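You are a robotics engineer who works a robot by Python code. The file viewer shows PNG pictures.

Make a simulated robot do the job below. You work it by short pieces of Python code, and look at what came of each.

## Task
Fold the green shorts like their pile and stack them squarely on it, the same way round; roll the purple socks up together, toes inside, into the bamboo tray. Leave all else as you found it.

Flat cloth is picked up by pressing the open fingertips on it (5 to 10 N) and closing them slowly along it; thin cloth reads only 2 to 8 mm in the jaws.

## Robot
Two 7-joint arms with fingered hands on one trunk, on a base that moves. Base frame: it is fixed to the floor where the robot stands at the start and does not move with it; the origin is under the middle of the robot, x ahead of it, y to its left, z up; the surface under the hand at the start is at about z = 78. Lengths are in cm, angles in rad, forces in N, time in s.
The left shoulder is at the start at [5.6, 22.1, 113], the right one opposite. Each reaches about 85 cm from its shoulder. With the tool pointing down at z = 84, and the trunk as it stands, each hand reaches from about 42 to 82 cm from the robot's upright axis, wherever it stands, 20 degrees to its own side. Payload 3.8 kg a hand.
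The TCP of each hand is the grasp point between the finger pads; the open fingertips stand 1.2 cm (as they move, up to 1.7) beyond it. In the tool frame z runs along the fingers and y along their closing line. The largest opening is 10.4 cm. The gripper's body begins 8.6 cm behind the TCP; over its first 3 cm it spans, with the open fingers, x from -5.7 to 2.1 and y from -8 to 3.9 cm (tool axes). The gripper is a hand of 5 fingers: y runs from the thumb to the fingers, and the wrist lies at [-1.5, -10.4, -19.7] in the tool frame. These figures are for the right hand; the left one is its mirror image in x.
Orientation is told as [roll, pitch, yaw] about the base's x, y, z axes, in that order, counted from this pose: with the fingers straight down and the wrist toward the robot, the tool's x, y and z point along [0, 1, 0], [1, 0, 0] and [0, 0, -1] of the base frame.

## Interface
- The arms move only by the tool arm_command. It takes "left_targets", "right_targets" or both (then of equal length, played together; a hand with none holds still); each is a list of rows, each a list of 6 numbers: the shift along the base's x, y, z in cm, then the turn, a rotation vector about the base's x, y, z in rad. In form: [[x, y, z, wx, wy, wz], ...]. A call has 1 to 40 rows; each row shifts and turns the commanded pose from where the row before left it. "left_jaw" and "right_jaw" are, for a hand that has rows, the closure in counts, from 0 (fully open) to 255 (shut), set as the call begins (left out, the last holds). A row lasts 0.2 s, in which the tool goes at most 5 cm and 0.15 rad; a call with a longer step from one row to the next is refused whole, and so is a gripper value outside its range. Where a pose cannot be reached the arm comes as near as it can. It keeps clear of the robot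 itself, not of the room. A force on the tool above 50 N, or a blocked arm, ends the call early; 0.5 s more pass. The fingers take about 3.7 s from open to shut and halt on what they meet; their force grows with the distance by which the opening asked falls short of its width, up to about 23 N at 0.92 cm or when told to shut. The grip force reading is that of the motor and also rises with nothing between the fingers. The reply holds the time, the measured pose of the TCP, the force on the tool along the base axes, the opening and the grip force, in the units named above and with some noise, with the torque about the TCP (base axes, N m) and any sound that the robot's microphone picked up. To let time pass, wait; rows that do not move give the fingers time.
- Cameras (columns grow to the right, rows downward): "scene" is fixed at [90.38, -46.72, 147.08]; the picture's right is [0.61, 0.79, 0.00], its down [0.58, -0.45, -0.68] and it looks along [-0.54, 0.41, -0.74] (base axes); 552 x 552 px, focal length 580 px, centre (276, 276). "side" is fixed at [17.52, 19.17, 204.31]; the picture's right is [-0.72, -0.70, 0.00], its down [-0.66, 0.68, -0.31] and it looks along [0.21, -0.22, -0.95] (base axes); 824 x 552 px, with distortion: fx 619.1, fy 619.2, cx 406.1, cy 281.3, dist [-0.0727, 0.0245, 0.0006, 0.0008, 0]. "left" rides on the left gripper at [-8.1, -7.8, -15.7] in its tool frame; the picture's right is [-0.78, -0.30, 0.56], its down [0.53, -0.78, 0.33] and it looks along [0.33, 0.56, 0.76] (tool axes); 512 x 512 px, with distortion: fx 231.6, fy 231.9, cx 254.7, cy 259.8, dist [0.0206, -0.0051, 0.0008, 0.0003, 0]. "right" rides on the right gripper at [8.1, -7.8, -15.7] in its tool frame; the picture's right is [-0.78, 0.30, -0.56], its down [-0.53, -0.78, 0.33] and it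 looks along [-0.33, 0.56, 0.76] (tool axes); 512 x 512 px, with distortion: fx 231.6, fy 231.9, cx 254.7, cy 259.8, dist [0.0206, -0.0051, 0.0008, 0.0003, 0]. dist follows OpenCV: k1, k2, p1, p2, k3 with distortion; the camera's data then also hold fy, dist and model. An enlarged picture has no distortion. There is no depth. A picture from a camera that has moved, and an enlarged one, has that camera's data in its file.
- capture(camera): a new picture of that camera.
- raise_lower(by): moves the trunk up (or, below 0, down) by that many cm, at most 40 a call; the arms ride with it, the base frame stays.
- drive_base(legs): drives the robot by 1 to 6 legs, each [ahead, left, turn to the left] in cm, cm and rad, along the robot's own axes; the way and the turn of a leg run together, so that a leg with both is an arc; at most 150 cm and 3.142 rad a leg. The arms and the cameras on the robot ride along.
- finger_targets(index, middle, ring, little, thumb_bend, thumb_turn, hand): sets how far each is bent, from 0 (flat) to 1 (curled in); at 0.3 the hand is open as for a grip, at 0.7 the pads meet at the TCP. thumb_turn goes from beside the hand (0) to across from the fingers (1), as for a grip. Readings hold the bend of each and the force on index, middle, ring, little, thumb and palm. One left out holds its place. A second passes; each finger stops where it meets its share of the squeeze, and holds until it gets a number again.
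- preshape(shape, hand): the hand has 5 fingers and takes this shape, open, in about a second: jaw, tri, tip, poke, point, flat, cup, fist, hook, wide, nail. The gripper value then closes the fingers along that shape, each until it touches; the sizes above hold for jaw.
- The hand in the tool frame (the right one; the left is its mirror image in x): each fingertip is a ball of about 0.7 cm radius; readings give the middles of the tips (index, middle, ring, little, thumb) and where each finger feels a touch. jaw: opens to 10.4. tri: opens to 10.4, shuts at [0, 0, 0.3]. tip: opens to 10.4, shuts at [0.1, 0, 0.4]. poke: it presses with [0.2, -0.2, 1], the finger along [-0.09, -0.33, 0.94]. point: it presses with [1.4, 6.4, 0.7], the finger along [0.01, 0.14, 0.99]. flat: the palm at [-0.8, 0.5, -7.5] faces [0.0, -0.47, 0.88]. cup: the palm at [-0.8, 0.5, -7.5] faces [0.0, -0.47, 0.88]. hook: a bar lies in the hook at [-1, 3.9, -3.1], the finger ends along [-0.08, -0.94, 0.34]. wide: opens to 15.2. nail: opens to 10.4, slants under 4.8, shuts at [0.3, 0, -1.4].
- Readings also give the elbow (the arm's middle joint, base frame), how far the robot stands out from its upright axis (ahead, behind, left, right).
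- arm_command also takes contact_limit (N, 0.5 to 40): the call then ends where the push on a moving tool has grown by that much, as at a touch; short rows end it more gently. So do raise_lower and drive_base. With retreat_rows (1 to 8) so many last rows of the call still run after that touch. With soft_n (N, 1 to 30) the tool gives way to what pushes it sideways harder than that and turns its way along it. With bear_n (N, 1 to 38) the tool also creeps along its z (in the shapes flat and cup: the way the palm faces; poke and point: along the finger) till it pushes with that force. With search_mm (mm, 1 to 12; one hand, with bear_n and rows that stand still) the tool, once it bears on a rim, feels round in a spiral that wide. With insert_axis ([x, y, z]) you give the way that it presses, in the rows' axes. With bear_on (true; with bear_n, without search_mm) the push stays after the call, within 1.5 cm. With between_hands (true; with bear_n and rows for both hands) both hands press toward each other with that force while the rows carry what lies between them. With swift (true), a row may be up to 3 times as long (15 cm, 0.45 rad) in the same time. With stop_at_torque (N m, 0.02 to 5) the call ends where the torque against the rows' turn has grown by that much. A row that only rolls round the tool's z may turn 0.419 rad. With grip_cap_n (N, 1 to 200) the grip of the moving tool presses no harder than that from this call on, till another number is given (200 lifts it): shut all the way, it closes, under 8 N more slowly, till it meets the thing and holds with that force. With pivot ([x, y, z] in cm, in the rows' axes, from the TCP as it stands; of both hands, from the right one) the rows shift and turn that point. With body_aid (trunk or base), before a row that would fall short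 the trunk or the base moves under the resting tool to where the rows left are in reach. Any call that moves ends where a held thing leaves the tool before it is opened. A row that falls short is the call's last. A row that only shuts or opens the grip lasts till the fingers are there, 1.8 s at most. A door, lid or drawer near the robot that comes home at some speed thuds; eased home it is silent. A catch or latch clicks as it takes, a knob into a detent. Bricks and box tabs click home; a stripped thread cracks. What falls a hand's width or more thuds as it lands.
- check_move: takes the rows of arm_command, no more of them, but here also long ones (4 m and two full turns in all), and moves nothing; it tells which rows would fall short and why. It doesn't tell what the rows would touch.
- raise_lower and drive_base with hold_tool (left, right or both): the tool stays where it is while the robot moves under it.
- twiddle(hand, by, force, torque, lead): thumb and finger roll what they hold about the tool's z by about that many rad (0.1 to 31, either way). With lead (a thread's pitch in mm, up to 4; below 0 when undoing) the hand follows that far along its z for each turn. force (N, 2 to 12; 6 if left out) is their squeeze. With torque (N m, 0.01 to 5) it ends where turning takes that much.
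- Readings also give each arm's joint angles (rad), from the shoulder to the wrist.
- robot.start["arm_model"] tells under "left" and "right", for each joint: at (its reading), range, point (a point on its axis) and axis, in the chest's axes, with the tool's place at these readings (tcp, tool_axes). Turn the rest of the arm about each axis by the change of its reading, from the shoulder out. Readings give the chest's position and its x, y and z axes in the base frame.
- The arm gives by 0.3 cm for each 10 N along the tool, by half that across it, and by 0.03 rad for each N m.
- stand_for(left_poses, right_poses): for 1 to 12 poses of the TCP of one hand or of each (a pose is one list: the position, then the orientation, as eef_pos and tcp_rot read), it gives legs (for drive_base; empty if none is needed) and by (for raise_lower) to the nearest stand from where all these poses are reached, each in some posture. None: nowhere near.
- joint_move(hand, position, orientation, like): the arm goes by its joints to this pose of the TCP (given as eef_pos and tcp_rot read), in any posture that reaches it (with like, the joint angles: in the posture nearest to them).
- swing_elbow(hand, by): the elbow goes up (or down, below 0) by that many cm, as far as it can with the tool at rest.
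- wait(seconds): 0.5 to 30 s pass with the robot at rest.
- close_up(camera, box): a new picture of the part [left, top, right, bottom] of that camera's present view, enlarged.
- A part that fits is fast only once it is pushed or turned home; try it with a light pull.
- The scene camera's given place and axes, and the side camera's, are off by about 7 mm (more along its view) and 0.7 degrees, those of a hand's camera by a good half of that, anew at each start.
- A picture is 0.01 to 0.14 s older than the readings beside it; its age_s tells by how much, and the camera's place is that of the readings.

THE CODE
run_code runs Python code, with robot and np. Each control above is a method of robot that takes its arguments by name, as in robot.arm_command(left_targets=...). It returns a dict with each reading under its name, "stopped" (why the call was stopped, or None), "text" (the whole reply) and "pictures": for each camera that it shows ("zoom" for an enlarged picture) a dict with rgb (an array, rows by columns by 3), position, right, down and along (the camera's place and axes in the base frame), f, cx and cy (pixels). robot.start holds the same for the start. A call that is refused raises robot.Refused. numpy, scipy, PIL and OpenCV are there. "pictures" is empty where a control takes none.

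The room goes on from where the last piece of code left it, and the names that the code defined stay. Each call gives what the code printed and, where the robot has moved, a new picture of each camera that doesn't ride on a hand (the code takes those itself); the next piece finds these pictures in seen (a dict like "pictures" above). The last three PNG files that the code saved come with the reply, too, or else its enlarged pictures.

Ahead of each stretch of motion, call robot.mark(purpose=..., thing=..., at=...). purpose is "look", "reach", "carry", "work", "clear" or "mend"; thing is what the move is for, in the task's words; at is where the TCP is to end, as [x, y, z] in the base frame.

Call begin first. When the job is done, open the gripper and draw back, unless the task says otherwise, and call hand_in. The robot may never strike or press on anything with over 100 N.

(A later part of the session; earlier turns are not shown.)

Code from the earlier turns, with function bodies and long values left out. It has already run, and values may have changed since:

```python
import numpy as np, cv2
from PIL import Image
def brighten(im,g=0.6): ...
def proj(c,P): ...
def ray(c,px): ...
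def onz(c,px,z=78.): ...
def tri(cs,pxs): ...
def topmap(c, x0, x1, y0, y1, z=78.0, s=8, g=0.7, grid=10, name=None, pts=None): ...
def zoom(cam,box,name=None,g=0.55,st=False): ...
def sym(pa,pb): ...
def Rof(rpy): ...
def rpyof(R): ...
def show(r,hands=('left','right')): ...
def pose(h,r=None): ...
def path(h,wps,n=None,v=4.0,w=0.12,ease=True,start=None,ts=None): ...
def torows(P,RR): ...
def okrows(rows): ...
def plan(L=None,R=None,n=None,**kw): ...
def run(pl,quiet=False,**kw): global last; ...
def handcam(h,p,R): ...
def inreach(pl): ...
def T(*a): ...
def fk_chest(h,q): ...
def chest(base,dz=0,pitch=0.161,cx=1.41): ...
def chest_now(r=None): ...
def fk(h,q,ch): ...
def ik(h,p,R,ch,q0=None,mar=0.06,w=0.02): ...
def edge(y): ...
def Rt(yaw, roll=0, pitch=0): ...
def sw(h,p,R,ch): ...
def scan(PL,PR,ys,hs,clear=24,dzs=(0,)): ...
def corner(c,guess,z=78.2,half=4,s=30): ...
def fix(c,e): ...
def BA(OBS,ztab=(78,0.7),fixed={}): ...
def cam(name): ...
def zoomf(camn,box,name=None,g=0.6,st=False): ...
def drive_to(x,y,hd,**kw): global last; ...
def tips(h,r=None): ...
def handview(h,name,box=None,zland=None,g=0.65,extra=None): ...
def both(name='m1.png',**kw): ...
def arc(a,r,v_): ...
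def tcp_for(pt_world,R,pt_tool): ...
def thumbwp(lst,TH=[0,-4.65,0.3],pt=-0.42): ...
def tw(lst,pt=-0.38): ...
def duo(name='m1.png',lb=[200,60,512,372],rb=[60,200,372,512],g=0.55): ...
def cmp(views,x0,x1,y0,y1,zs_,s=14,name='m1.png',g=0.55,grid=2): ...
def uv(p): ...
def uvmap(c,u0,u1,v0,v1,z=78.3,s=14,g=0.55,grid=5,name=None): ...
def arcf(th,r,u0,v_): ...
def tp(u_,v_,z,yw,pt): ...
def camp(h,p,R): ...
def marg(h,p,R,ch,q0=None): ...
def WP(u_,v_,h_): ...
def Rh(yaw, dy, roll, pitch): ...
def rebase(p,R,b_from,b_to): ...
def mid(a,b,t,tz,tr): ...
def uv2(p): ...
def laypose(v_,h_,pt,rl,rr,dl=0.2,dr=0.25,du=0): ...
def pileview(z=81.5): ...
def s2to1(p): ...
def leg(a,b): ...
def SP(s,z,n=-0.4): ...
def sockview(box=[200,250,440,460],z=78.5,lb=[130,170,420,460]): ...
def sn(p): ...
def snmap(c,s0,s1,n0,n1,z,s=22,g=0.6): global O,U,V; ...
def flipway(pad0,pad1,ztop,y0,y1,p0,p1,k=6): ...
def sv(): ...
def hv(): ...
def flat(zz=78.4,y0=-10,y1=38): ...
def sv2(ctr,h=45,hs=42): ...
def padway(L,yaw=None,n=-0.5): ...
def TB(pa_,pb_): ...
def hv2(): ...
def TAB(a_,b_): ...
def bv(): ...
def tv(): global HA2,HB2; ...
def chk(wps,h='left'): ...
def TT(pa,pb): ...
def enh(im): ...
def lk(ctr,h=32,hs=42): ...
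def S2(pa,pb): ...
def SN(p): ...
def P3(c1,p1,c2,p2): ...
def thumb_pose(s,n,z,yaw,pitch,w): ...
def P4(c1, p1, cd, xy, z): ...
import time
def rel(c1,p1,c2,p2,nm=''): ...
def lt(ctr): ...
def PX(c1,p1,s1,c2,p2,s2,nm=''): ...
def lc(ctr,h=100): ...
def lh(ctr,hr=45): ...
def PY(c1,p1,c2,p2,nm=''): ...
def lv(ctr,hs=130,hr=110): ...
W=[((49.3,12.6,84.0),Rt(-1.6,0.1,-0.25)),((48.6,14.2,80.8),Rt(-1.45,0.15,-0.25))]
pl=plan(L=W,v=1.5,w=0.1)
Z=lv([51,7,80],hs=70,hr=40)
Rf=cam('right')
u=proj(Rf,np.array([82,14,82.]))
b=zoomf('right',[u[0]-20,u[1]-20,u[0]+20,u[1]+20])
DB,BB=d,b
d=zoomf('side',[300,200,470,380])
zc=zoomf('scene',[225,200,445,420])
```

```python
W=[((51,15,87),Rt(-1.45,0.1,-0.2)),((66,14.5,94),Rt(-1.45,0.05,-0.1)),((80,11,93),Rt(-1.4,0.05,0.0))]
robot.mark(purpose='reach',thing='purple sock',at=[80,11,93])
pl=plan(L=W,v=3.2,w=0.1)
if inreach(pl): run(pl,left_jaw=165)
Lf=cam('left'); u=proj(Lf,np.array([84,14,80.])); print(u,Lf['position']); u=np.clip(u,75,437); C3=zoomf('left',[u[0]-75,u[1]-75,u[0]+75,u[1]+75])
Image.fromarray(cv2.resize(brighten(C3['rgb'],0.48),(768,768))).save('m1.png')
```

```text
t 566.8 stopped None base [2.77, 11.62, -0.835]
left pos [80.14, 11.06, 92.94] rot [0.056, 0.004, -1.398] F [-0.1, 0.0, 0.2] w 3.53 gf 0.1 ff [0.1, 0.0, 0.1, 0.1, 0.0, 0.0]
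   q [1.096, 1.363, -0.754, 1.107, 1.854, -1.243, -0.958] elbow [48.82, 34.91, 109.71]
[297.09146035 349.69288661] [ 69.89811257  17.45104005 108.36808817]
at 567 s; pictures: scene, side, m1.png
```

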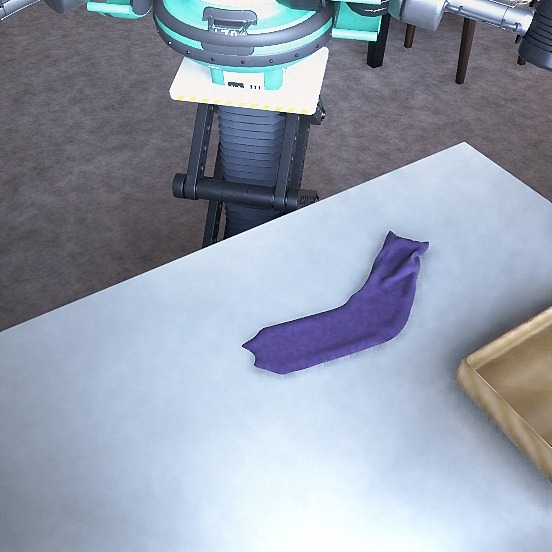

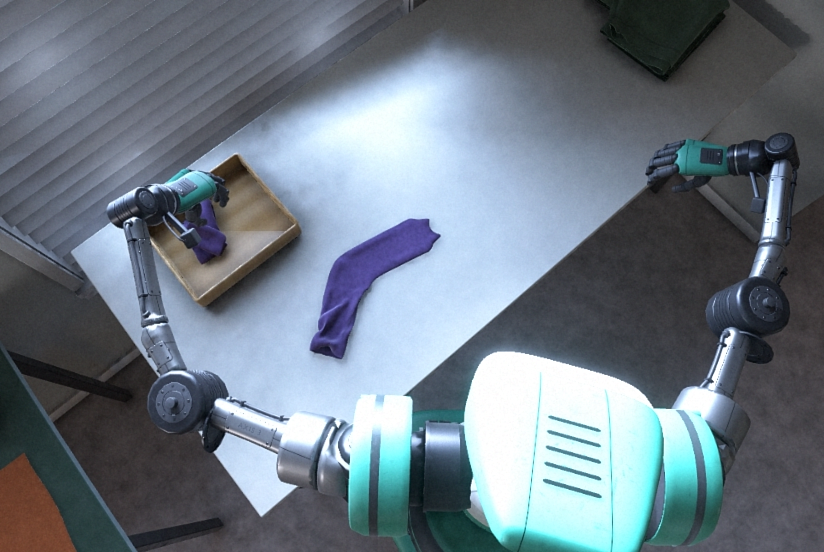

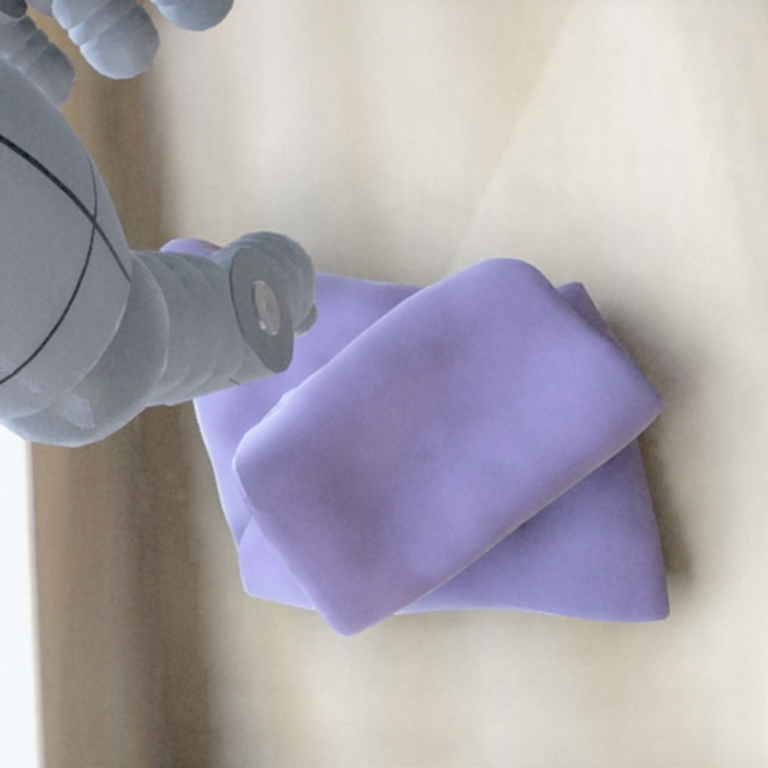

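```python
def P5(px,xy,nm):
    p,e=T(C3,np.array(px,float)*C3['rgb'].shape[1]/768,DB,proj(DB,np.array([*xy,79.5]))); print(nm,p,e)
P5((345,635),(86.7,18.1),'rear-left'); P5((237,462),(88.7,14.3),'front-left'); P5((510,260),(80.3,11.1),'front-right'); P5((662,408),(77.8,14.9),'rear-right'); P5((667,617),(79.1,18.9),'low rear right')
im=cv2.resize(brighten(BB['rgb'],0.45),(768,768))
for px,col in (((345,635),(255,0,0)),((237,462),(0,160,0)),((510,260),(0,0,255)),((662,408),(255,160,0)),((440,440),(0,0,0))):
    for zz in np.arange(79,86.1,1):
        q=proj(BB,onz(C3,np.array(px,float)*C3['rgb'].shape[1]/768,zz))*768/BB['rgb'].shape[1]
        cv2.circle(im,(int(q[0]),int(q[1])),3,col,-1); cv2.putText(im,'%d'%zz,(int(q[0])+4,int(q[1])),0,0.4,col,1)
Image.fromarray(im).save('m1.png')
for zz in (81,82,83): print(onz(C3,np.array((440,440.))*C3['rgb'].shape[1]/768,zz))
```

```text
rear-left [79.4 18.2 92.5] [[-7.0, -2.0], [2.0, 4.0]]
front-left [89.  14.5 79.3] [[3.0, -6.0], [-7.0, 1.0]]
front-right [81.1 11.2 77.4] [[-7.0, -4.0], [-0.0, 9.0]]
rear-right [78.1 15.3 78.7] [[-6.0, -12.0], [-8.0, 10.0]]
low rear right [78.6 19.2 80.8] [[1.0, -12.0], [-10.0, 3.0]]
[82.44615405 15.44322306 81.        ]
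[81.98766235 15.5165865  82.        ]
[81.52917064 15.58994993 83.        ]
at 567 s; pictures: m1.png
```

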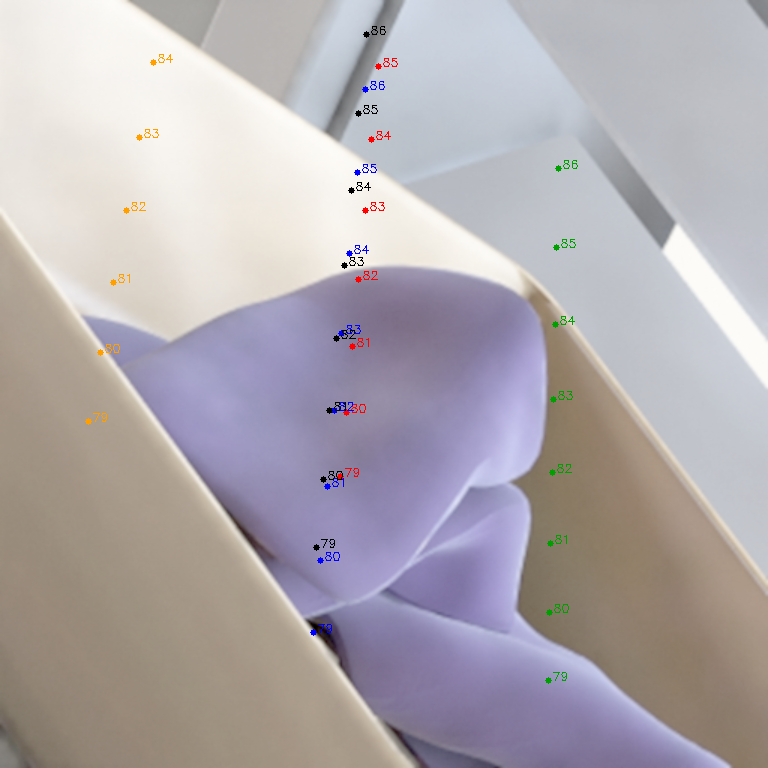

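```python
Rg=Rt(0.3,0,-0.28); G=np.array([82.5,14.1,81.1]); tz=Rg[:,2]
W=[((80.2,12.5,90.5),Rt(-0.5,0,-0.2)),(G-tz*4.5,Rg),(G,Rg)]
later=[((80,13,100),Rt(0.0,0,-0.2)),((76,12,120),Rt(-0.8,0,-0.2)),((60,14,119),Rt(-1.8,0,-0.1)),((49,13,113),Rt(-2.6,0,0)),((55,-2,96),Rt(-2.9,0,0)),((51,-17,81),Rt(-3.3,0,0))]
print(chk(W+later))
robot.mark(purpose='reach',thing='purple sock',at=[float(x) for x in G])
pl=plan(L=W[:2],v=2.5,w=0.14)
if inreach(pl): run(pl,left_jaw=190)
for t in tips('left'): print(t.round(1))
Y=lc([83,14,81])
```

```text
every row is in reach
left fingertips at the last pose, as now bent (base frame): [[48.5, -16.0, 80.6], [48.1, -17.7, 80.6], [47.9, -19.4, 81.0], [47.4, -20.7, 82.2], [53.5, -17.5, 80.7]]
t 570.3 stopped None base [2.77, 11.62, -0.835]
left pos [81.21, 13.68, 85.39] rot [-0.002, -0.278, 0.297] F [0.7, 0.1, 0.5] w 2.72 gf 0.0 ff [0.0, 0.0, 0.0, 0.1, 0.0, 0.0]
   q [0.801, 1.431, -0.867, 1.679, 0.478, -1.267, 1.611] elbow [47.5, 37.0, 108.8]
[83.4 13.7 85.6]
[82.8 15.3 85.5]
[82.3 17.  86. ]
[81.8 18.3 87.1]
[79.3 13.1 84.5]
at 570 s; pictures: scene, side, m1.png, m2.png
```

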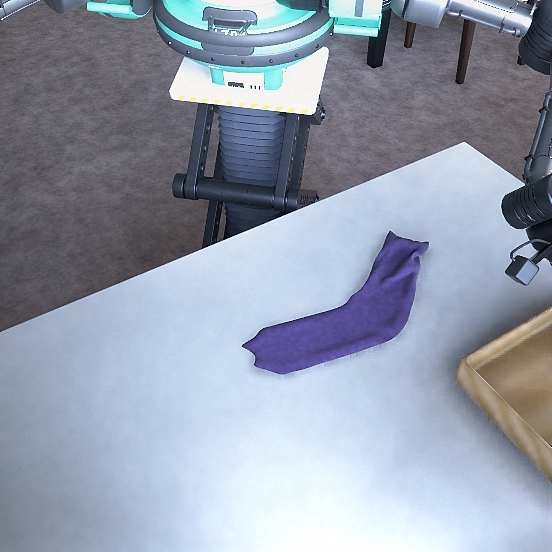

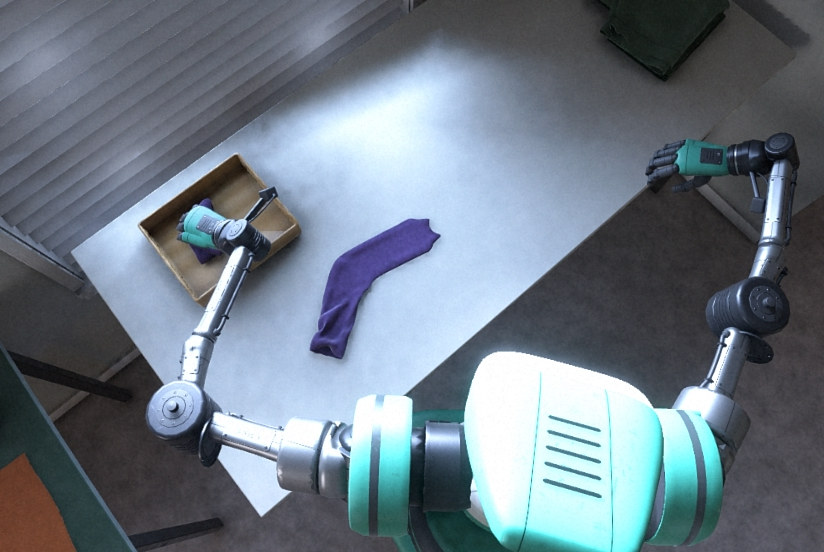

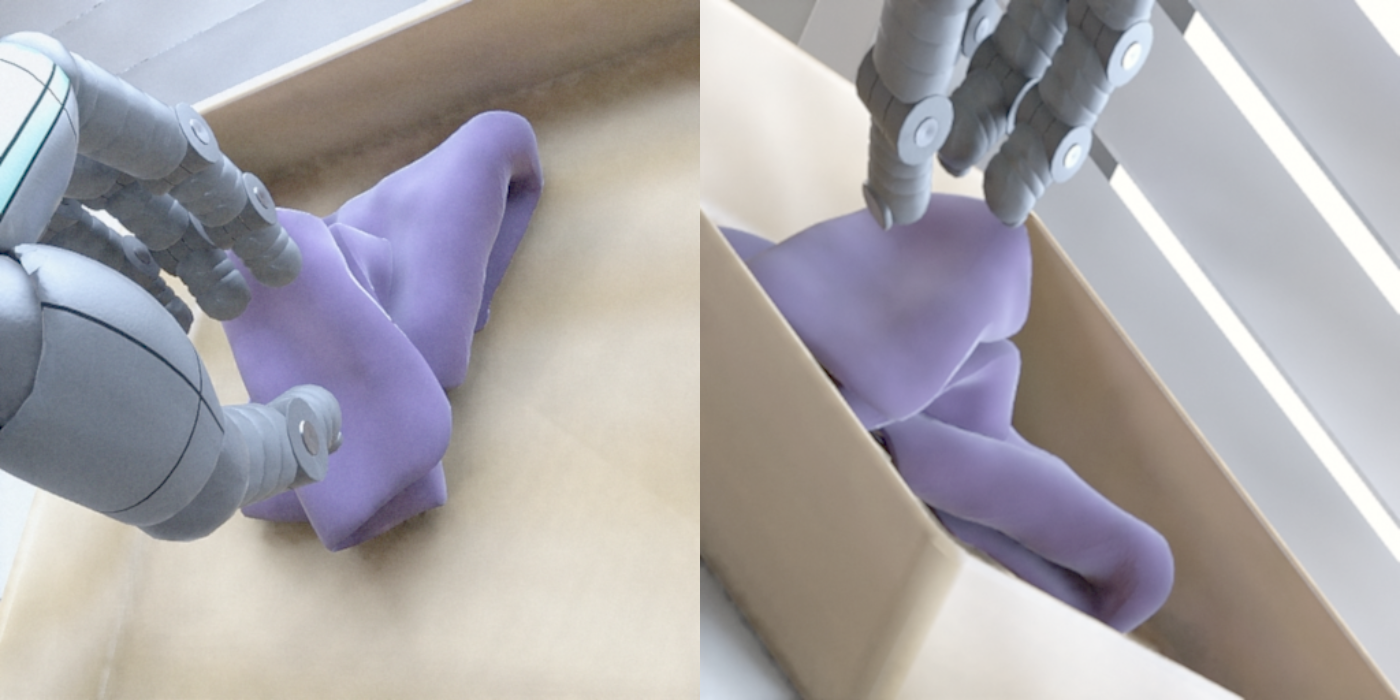

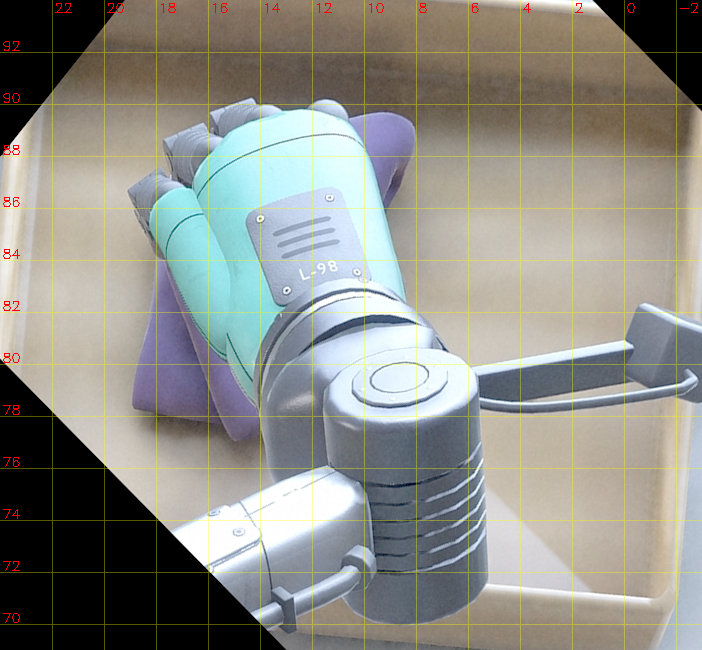

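```python
G=np.array([82.5,14.3,80.9])
pl=plan(L=[(G,Rg)],v=1.4)
if inreach(pl): run(pl,contact_limit=4)
r=robot.arm_command(left_targets=[[0.]*6]*7,left_jaw=255); last=r; show(r,['left'])
robot.mark(purpose='mend',thing='purple sock',at=[81.5,14,95])
pl=plan(L=[(G+[-0.3,0,4],Rg),((81.5,14,95),Rt(0.1,0,-0.2))],v=1.8)
if inreach(pl): run(pl)
Y=lh([82,14,87],36)
d=zoomf('side',[120,140,300,290]); Image.fromarray(brighten(d['rgb'],0.5)).save('m2.png')
```

```text
t 572.6 stopped None base [2.77, 11.62, -0.835]
left pos [82.48, 14.35, 80.97] rot [0.0, -0.279, 0.303] F [0.3, 0.0, 1.5] w 2.72 gf 0.0 ff [0.0, 0.1, 0.0, 0.1, 0.0, 0.0]
   q [0.759, 1.36, -0.892, 1.564, 0.412, -1.189, 1.646] elbow [47.8, 35.91, 106.79]
t 575.8 stopped None base [2.77, 11.62, -0.835]
left pos [82.46, 14.31, 80.98] rot [0.0, -0.279, 0.303] F [0.2, -0.4, 1.4] w 0.0 gf 22.8 ff [0.1, 0.1, 0.0, 0.0, 0.0, 0.0]
   q [0.759, 1.358, -0.892, 1.564, 0.412, -1.189, 1.646] elbow [47.8, 35.91, 106.79]
t 578.5 stopped None base [2.77, 11.62, -0.835]
left pos [81.59, 14.04, 94.98] rot [0.003, -0.206, 0.101] F [0.5, -0.1, 0.3] w 0.0 gf 23.2 ff [0.0, 0.1, 0.1, 0.0, 0.0, 0.0]
   q [0.869, 1.59, -0.731, 1.717, 0.787, -1.183, 1.243] elbow [46.2, 39.4, 113.11]
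at 579 s; pictures: scene, side, m1.png, m2.png
```

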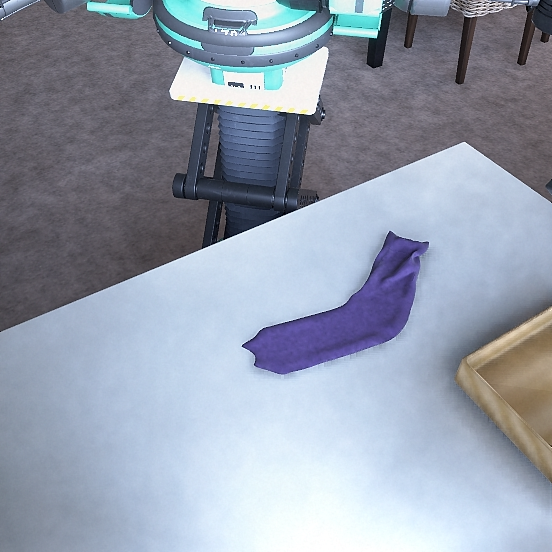

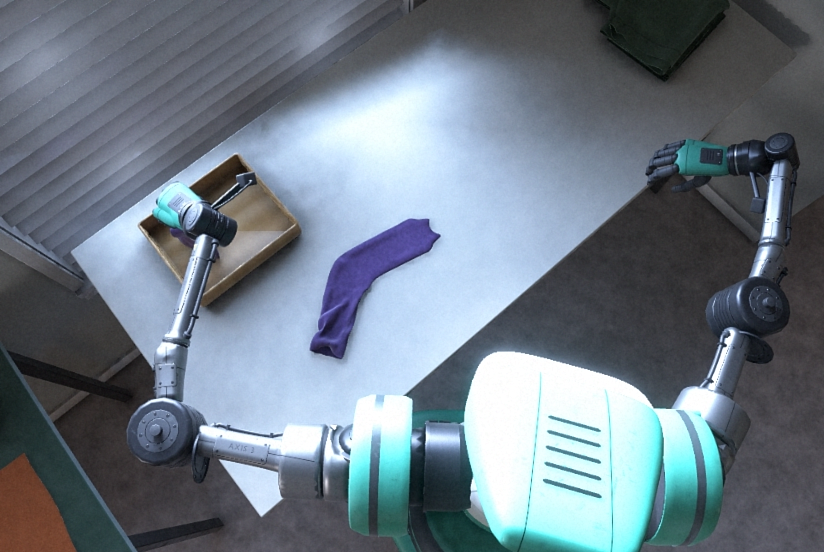

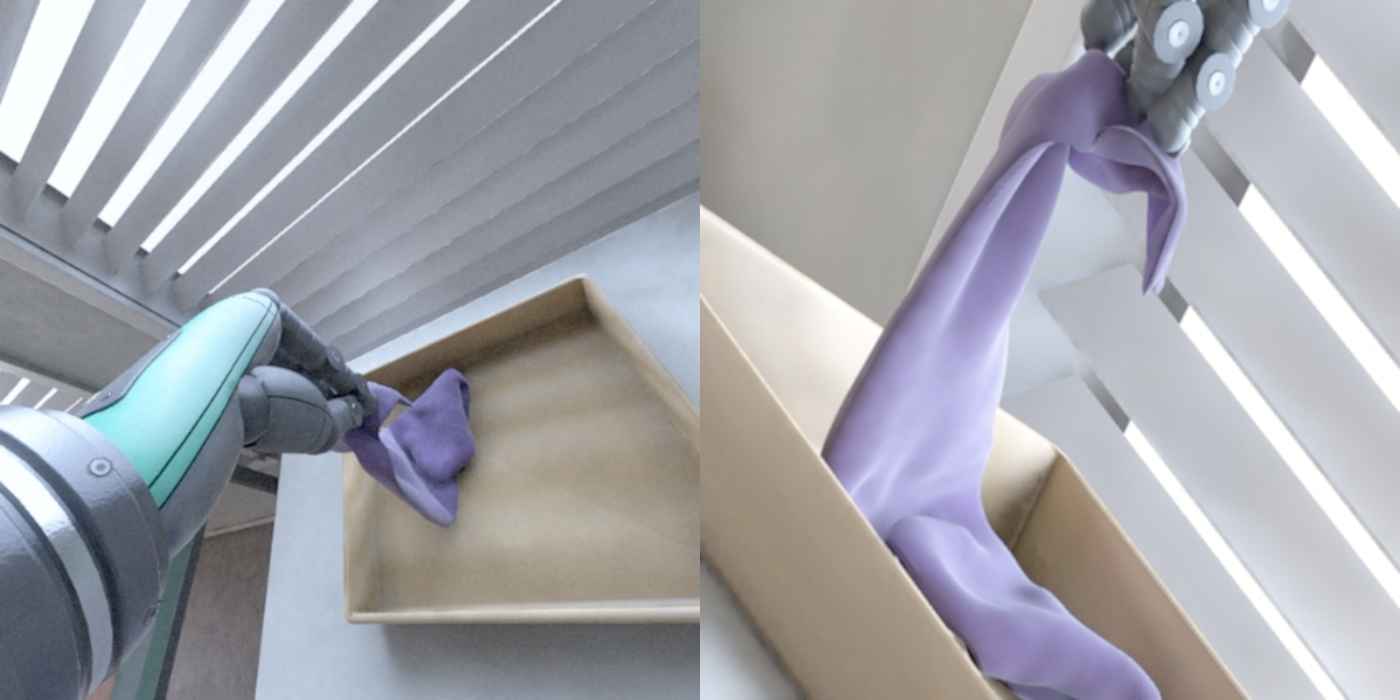

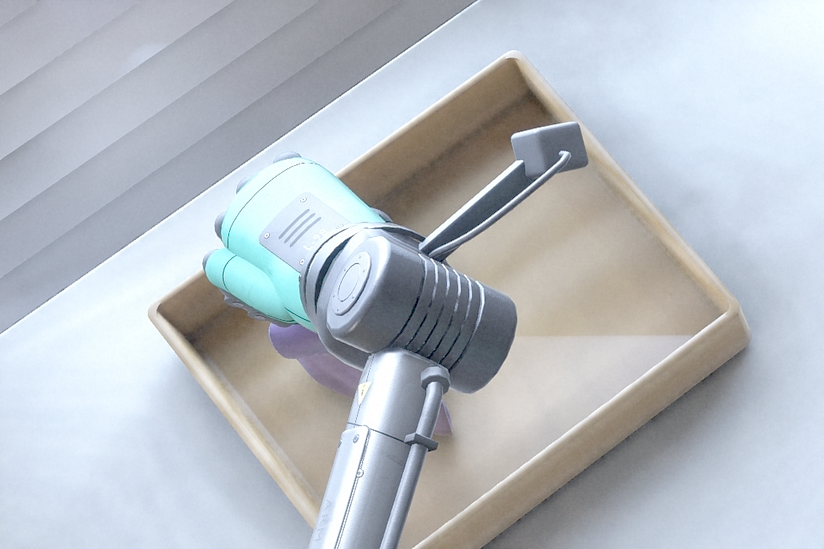

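```python
W=[((81,13.5,108),Rt(-0.2,0,-0.2)),((78,12,119),Rt(-0.6,0,-0.25)),((68,2,119.5),Rt(-1.1,0,-0.25)),((62,-10,115),Rt(-1.5,0,-0.2))]
robot.mark(purpose='mend',thing='purple sock',at=[62,-10,115])
pl=plan(L=W,v=2.6,w=0.1)
if inreach(pl): run(pl)
time.sleep(2)
Z=lv([62,-10,98],hs=170,hr=90)
```

```text
t 584.8 stopped None base [2.77, 11.62, -0.835]
left pos [61.98, -10.05, 114.97] rot [-0.002, -0.201, -1.504] F [0.1, 0.7, -0.3] w 0.0 gf 22.6 ff [0.0, 0.0, 0.0, 0.0, 0.0, 0.0]
   q [1.391, 1.007, -0.478, 1.597, 1.55, -1.534, -0.197] elbow [51.82, 25.4, 109.5]
at 587 s; pictures: scene, side, m1.png, m2.png
```

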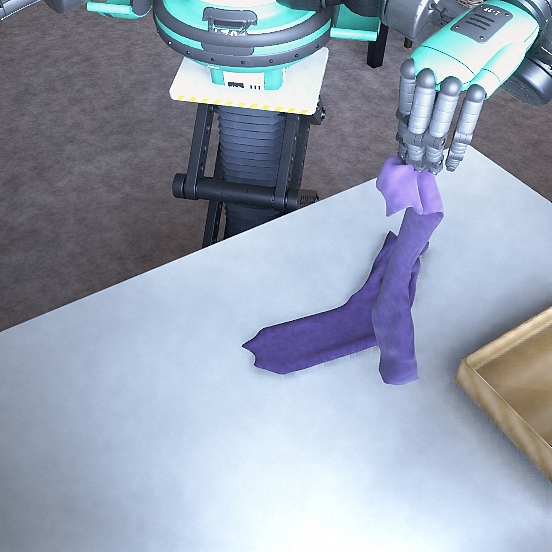

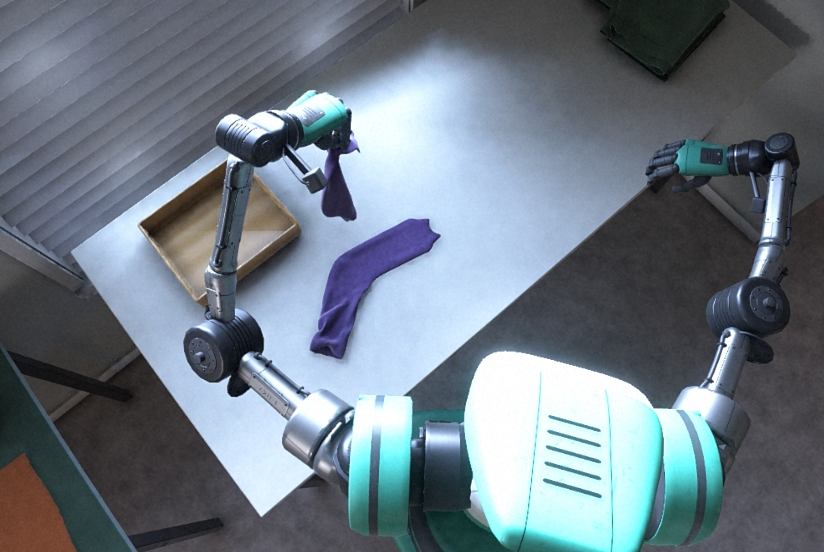

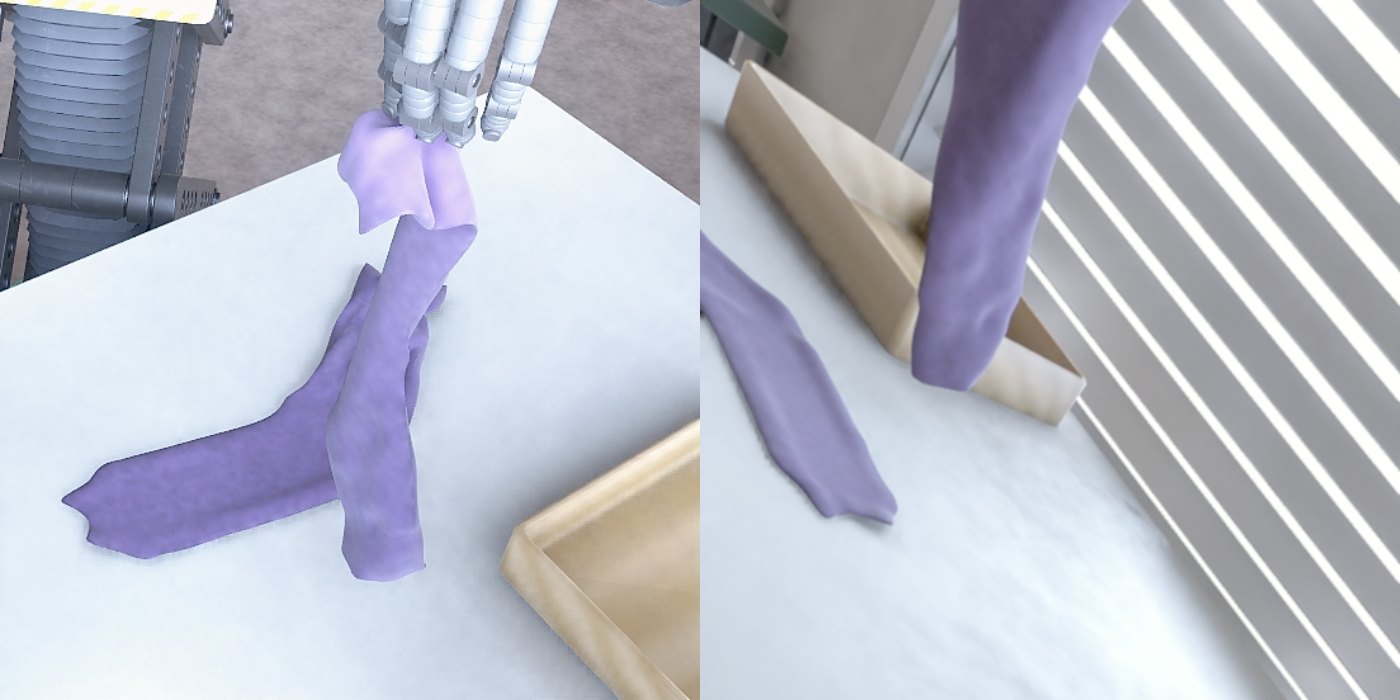

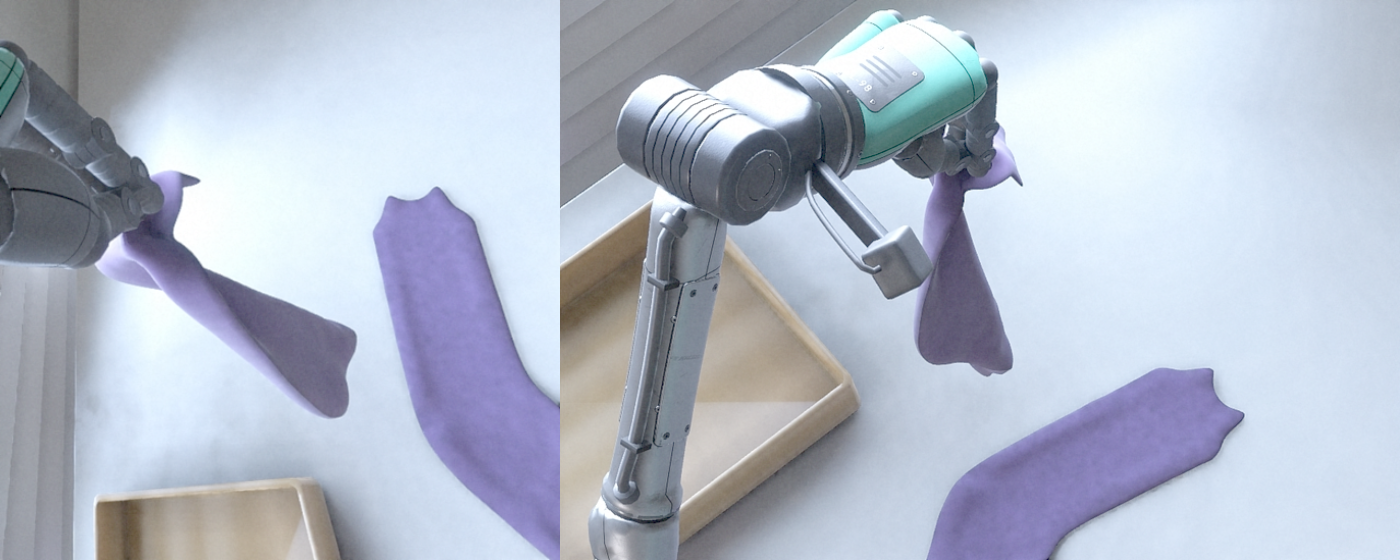

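```python
import inspect
print(pose('left'))
print(tips('left'))
```

```text
(array([ 61.98, -10.05, 114.97]), array([[ 0.99779461,  0.06540288,  0.01133036],
       [ 0.06634813, -0.97768227, -0.19933717],
       [-0.00195973,  0.1996493 , -0.97986546]]))
[[ 61.19494055 -10.16041283 114.63639744]
 [ 63.29903559 -10.30584322 114.5372306 ]
 [ 64.69021627  -9.81504894 114.88210349]
 [ 66.22920855  -9.70992528 116.19502076]
 [ 62.24246751 -10.23132287 114.89766174]]
at 587 s; pictures: none, as the robot has not moved
```

```python
Sc=cam('scene'); S=cam('side'); Lf=cam('left'); Rf=cam('right')
Image.fromarray(np.hstack([brighten(Sc['rgb'],0.65),brighten(S['rgb'],0.55)])).save('m1.png')
Image.fromarray(np.hstack([cv2.resize(brighten(Lf['rgb'],0.55),(700,700)),cv2.resize(brighten(Rf['rgb'],0.55),(700,700))])).save('m2.png')
topmap(S,25,100,-60,45,z=78,s=9,grid=10,g=0.5,name='m3.png')
```

```text
at 587 s; pictures: m1.png, m2.png, m3.png
```

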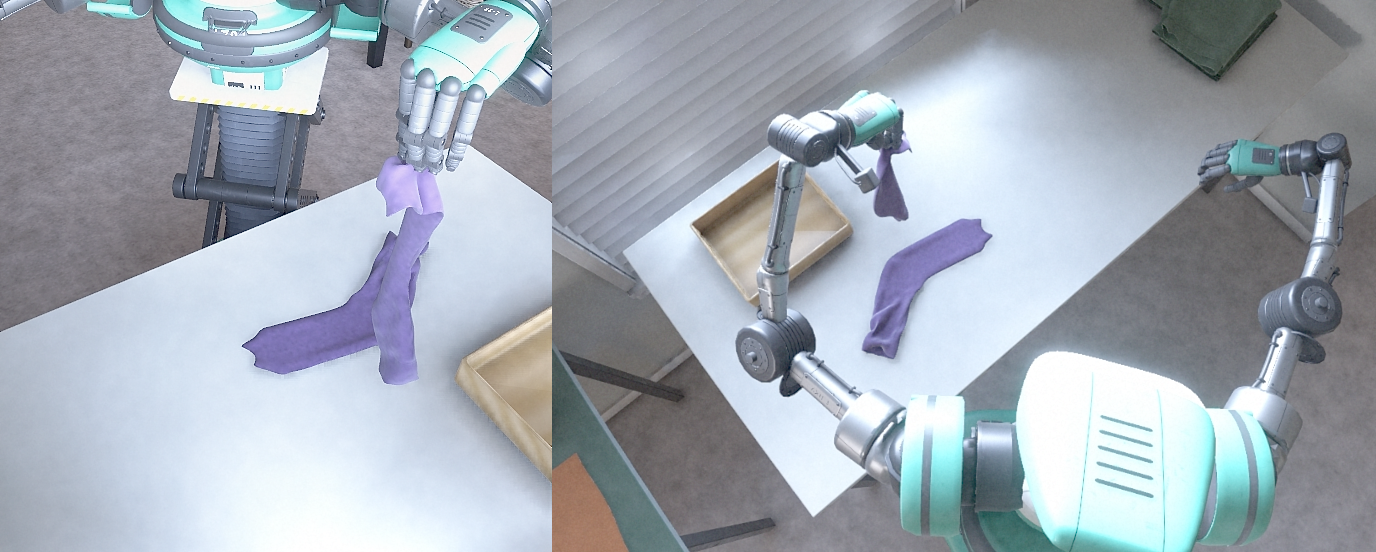

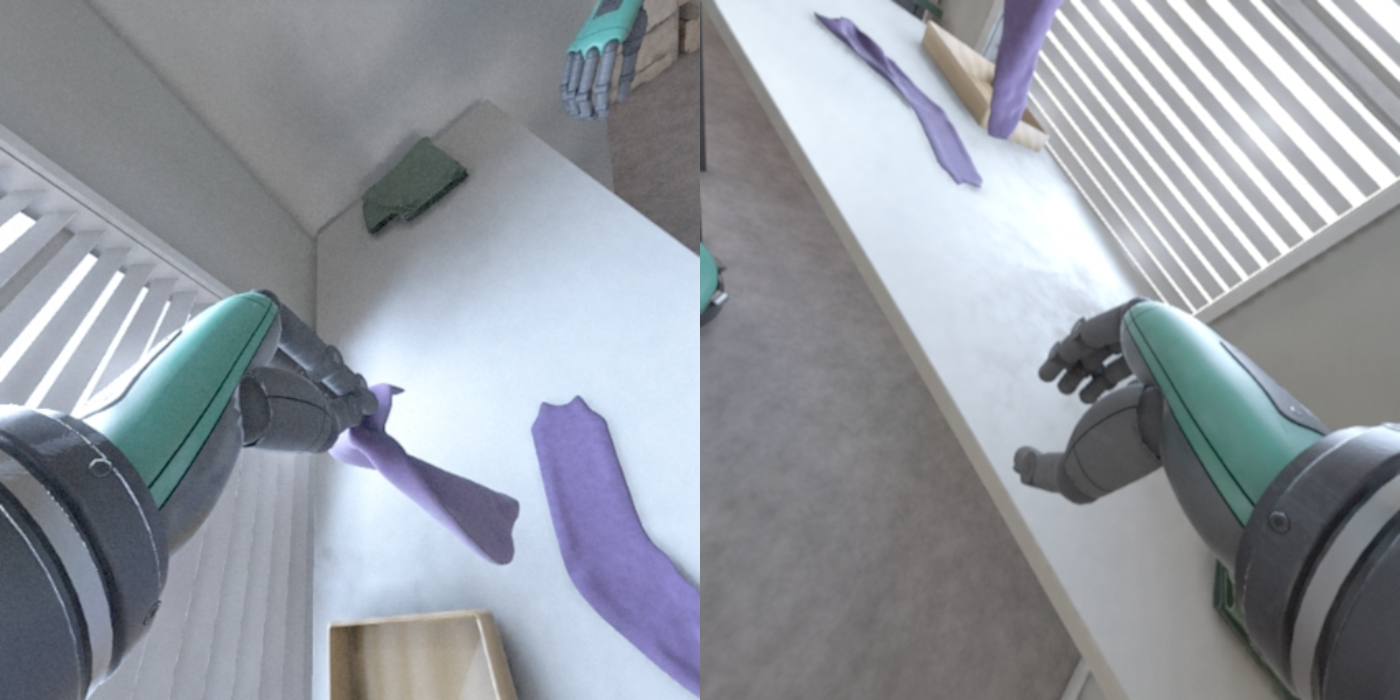

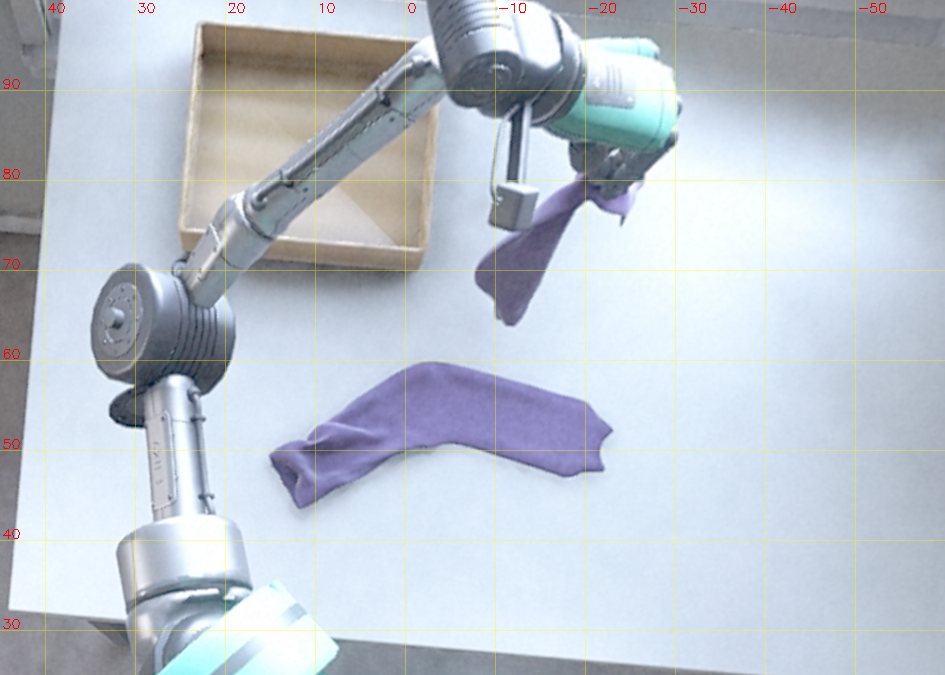

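```python
a=zoomf('scene',[280,150,520,390]); c=zoomf('left',[220,250,400,430]); d=zoomf('side',[270,110,435,230]); b=zoomf('right',[170,0,290,120])
Image.fromarray(np.hstack([cv2.resize(brighten(a['rgb'],0.7),(800,800)),cv2.resize(brighten(c['rgb'],0.55),(800,800))])).save('m1.png')
Image.fromarray(np.hstack([cv2.resize(brighten(d['rgb'],0.5),(962,700)),cv2.resize(brighten(b['rgb'],0.55),(700,700))])).save('m2.png')
print([x['rgb'].shape for x in (a,b,c,d)])
```

```text
[(552, 552, 3), (512, 512, 3), (512, 512, 3), (549, 824, 3)]
at 587 s; pictures: m1.png, m2.png
```

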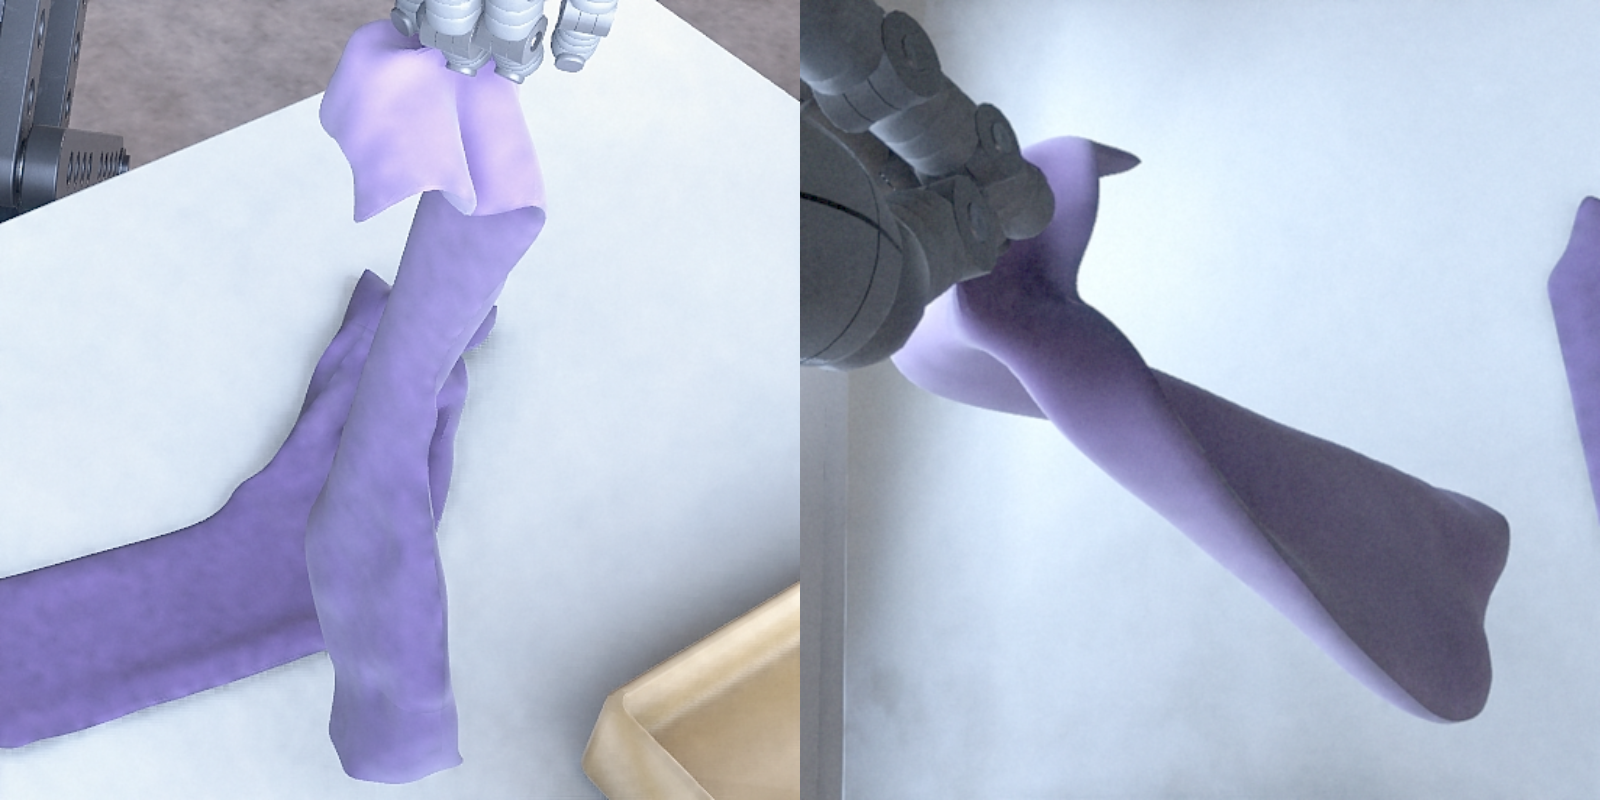

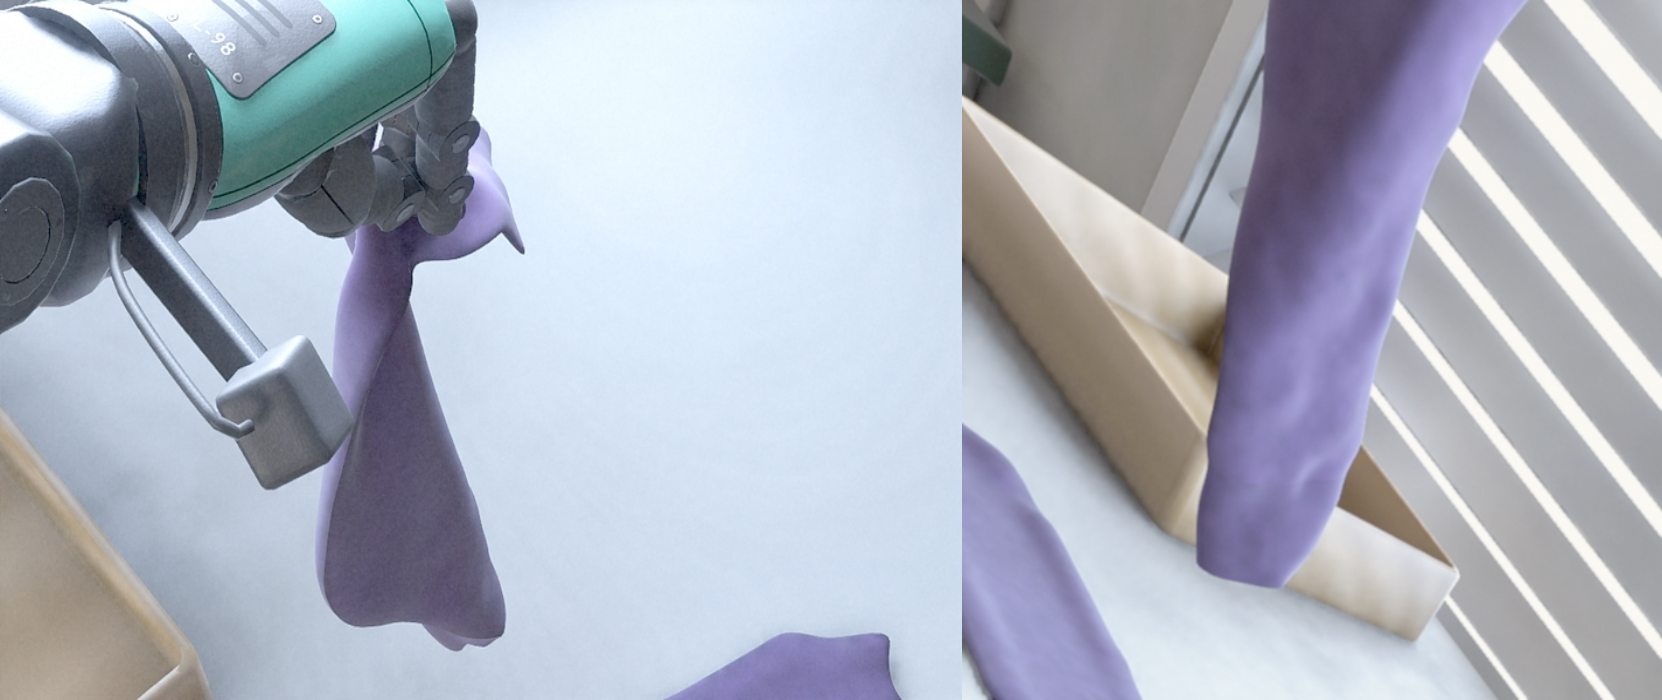

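```python
print('cams',a['position'],b['position'],c['position'],d['position'])
for p1,p2,nm in [((345,775),(236,565),'cuffL-L'),((462,762),(323,585),'cuffR-R'),((345,775),(323,585),'cuffL-R'),((462,762),(236,565),'cuffR-L')]:
    PX(a,p1,800,b,p2,700,nm)
PX(c,(660,720),800,d,(345,622),962,'corner1')
PX(c,(708,525),800,d,(503,632),962,'corner2')
PX(c,(340,162),800,d,(523,252),962,'horn')
PX(a,(358,221),800,d,(523,252),962,'horn')
PX(a,(545,208),800,c,(92,358),800,'bulge')
PX(a,(345,775),800,d,(480,645),962,'cuff L side')
PX(a,(345,775),800,d,(455,650),962,'cuff L side2')
```

```text
cams [ 90.68078146 -47.62050415 147.25673235] [  5.83085437 -57.13183656 103.64475507] [ 53.15825479   0.48252763 128.96053341] [ 17.94507613  18.88972144 203.55201946]
cuffL-L [64.5 -9.5 79.6] s 27.1 n -0.3 [[6.0, -18.0], [8.0, 20.0]]
cuffR-R [68.8 -8.8 81.6] s 24.4 n 3.1 [[-6.0, 16.0], [-5.0, -17.0]]
cuffL-R [ 66.1 -12.   82.1] s 28.5 n 2.3 [[1.0, -2.0], [1.0, 3.0]]
cuffR-L [67.3 -6.  78.9] s 22.7 n 0.4 [[0.0, -1.0], [0.0, 1.0]]
corner1 [63.8 -4.3 86.2] s 22.9 n -3.5 [[1.0, -4.0], [-4.0, 1.0]]
corner2 [60.5 -9.7 82.2] s 29.2 n -3.7 [[3.0, 6.0], [5.0, -5.0]]
horn [ 59.6 -12.3 110.8] s 31.9 n -3.2 [[7.0, -0.0], [-3.0, -5.0]]
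horn [ 61.2 -12.7 107.8] s 31.5 n -1.7 [[-18.0, -1.0], [-20.0, -1.0]]
bulge [ 66.9 -10.5 111.1] s 26.8 n 2.3 [[-0.0, -0.0], [-0.0, 0.0]]
cuff L side [63.4 -9.3 76. ] s 27.5 n -1.4 [[-11.0, -1.0], [-14.0, -1.0]]
cuff L side2 [63.7 -8.8 75.8] s 26.9 n -1.4 [[-3.0, -0.0], [-3.0, -0.0]]
at 587 s; pictures: none, as the robot has not moved
```

```python
W=[((62.5,-5,115.5),Rt(-2.75,0,-0.1)),((63.2,-10,112.5),Rt(-2.75,0,-0.1)),((64.2,-17,108),Rt(-2.75,0,-0.1)),((65.5,-24,101),Rt(-2.75,0,-0.1)),((65.5,-31,94),Rt(-2.75,0,-0.1)),((64,-37,86),Rt(-2.75,0,-0.1)),((62.5,-40,82),Rt(-2.75,0,-0.1))]
print(chk(W))
for roll in (0.2,0.4,0.6):
    W=[((62.5,-5,115.5),Rt(-2.75,0,-0.1)),((63.2,-10,112.5),Rt(-2.75,roll*.2,-0.1)),((64.2,-17,108),Rt(-2.75,roll*.4,-0.1)),((65.5,-24,101),Rt(-2.75,roll*.6,-0.1)),((65.5,-31,94),Rt(-2.75,roll*.8,-0.1)),((64,-37,86),Rt(-2.75,roll,-0.1)),((62.5,-40,82),Rt(-2.75,roll,-0.1))]
    print(roll,chk(W))
print(last.keys())
```

```text
left hand would fall short: row 2, 3, 4, 5, 6, 7 (row 2: joint 5, 6 at its end (1 is at the shoulder); short by 3.9 cm and 0.017 rad; no clear posture reaches the last pose from here; it does with the base 20.0 cm ahead and 0.0 to the left and the trunk moved by -15.0; with body_aid the robot looks for a place from which the rows are in reach)
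left fingertips at the last pose, as now bent (base frame): [[62.2, -39.3, 81.8], [62.7, -41.3, 81.6], [63.5, -42.6, 82.1], [64.0, -44.0, 83.3], [62.4, -40.2, 82.0]]
0.2 left hand would fall short: row 3, 4, 5, 6, 7 (row 3: joint 5, 6 at its end (1 is at the shoulder); short by 6.3 cm and 0.017 rad; no clear posture reaches the last pose from here; it does with the base 10.0 cm ahead and 0.0 to the left and the trunk moved by -15.0; with body_aid the robot looks for a place from which the rows are in reach)
left fingertips at the last pose, as now bent (base frame): [[62.2, -39.4, 81.6], [62.8, -41.3, 81.8], [63.6, -42.5, 82.6], [64.0, -43.6, 84.1], [62.4, -40.2, 82.0]]
0.4 left hand would fall short: row 3, 4, 5, 6, 7 (row 3: joint 6 at its end (1 is at the shoulder); short by 2.0 cm and 0.017 rad; the last pose is in reach with the trunk moved by -20.0 cm; with body_aid the robot looks for a place from which the rows are in reach)
left fingertips at the last pose, as now bent (base frame): [[62.2, -39.5, 81.5], [62.8, -41.3, 82.1], [63.6, -42.3, 83.1], [63.9, -43.2, 84.8], [62.4, -40.3, 82.1]]
0.6 left hand would fall short: row 4, 5, 6, 7 (row 4: the arm is stretched; short by 4.6 cm and 0.052 rad; the last pose is in reach with the trunk moved by -15.0 cm; with body_aid the robot looks for a place from which the rows are in reach)
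left fingertips at the last pose, as now bent (base frame): [[62.3, -39.6, 81.4], [62.8, -41.3, 82.4], [63.5, -42.0, 83.6], [63.7, -42.6, 85.5], [62.4, -40.2, 82.1]]
dict_keys(['stopped', 'text', 'clock', 'left_eef_pos', 'left_tcp_rot', 'left_contact_force', 'left_ft_torque', 'left_grip_width', 'left_gripper_force', 'left_shape', 'left_bend', 'left_finger forces', 'left_fingertips', 'left_joint angles', 'left_elbow', 'right_eef_pos', 'right_tcp_rot', 'right_contact_force', 'right_ft_torque', 'right_grip_width', 'right_gripper_force', 'right_shape', 'right_bend', 'right_finger forces', 'right_fingertips', 'right_joint angles', 'right_elbow', "left joints allow a turn about the tool's z of", 'trunk travel left (down, up)', 'robot x, y, heading', 'stands out', 'chest position', 'chest axes', 'stops so far', 'pictures'])
at 587 s; pictures: scene, side
```

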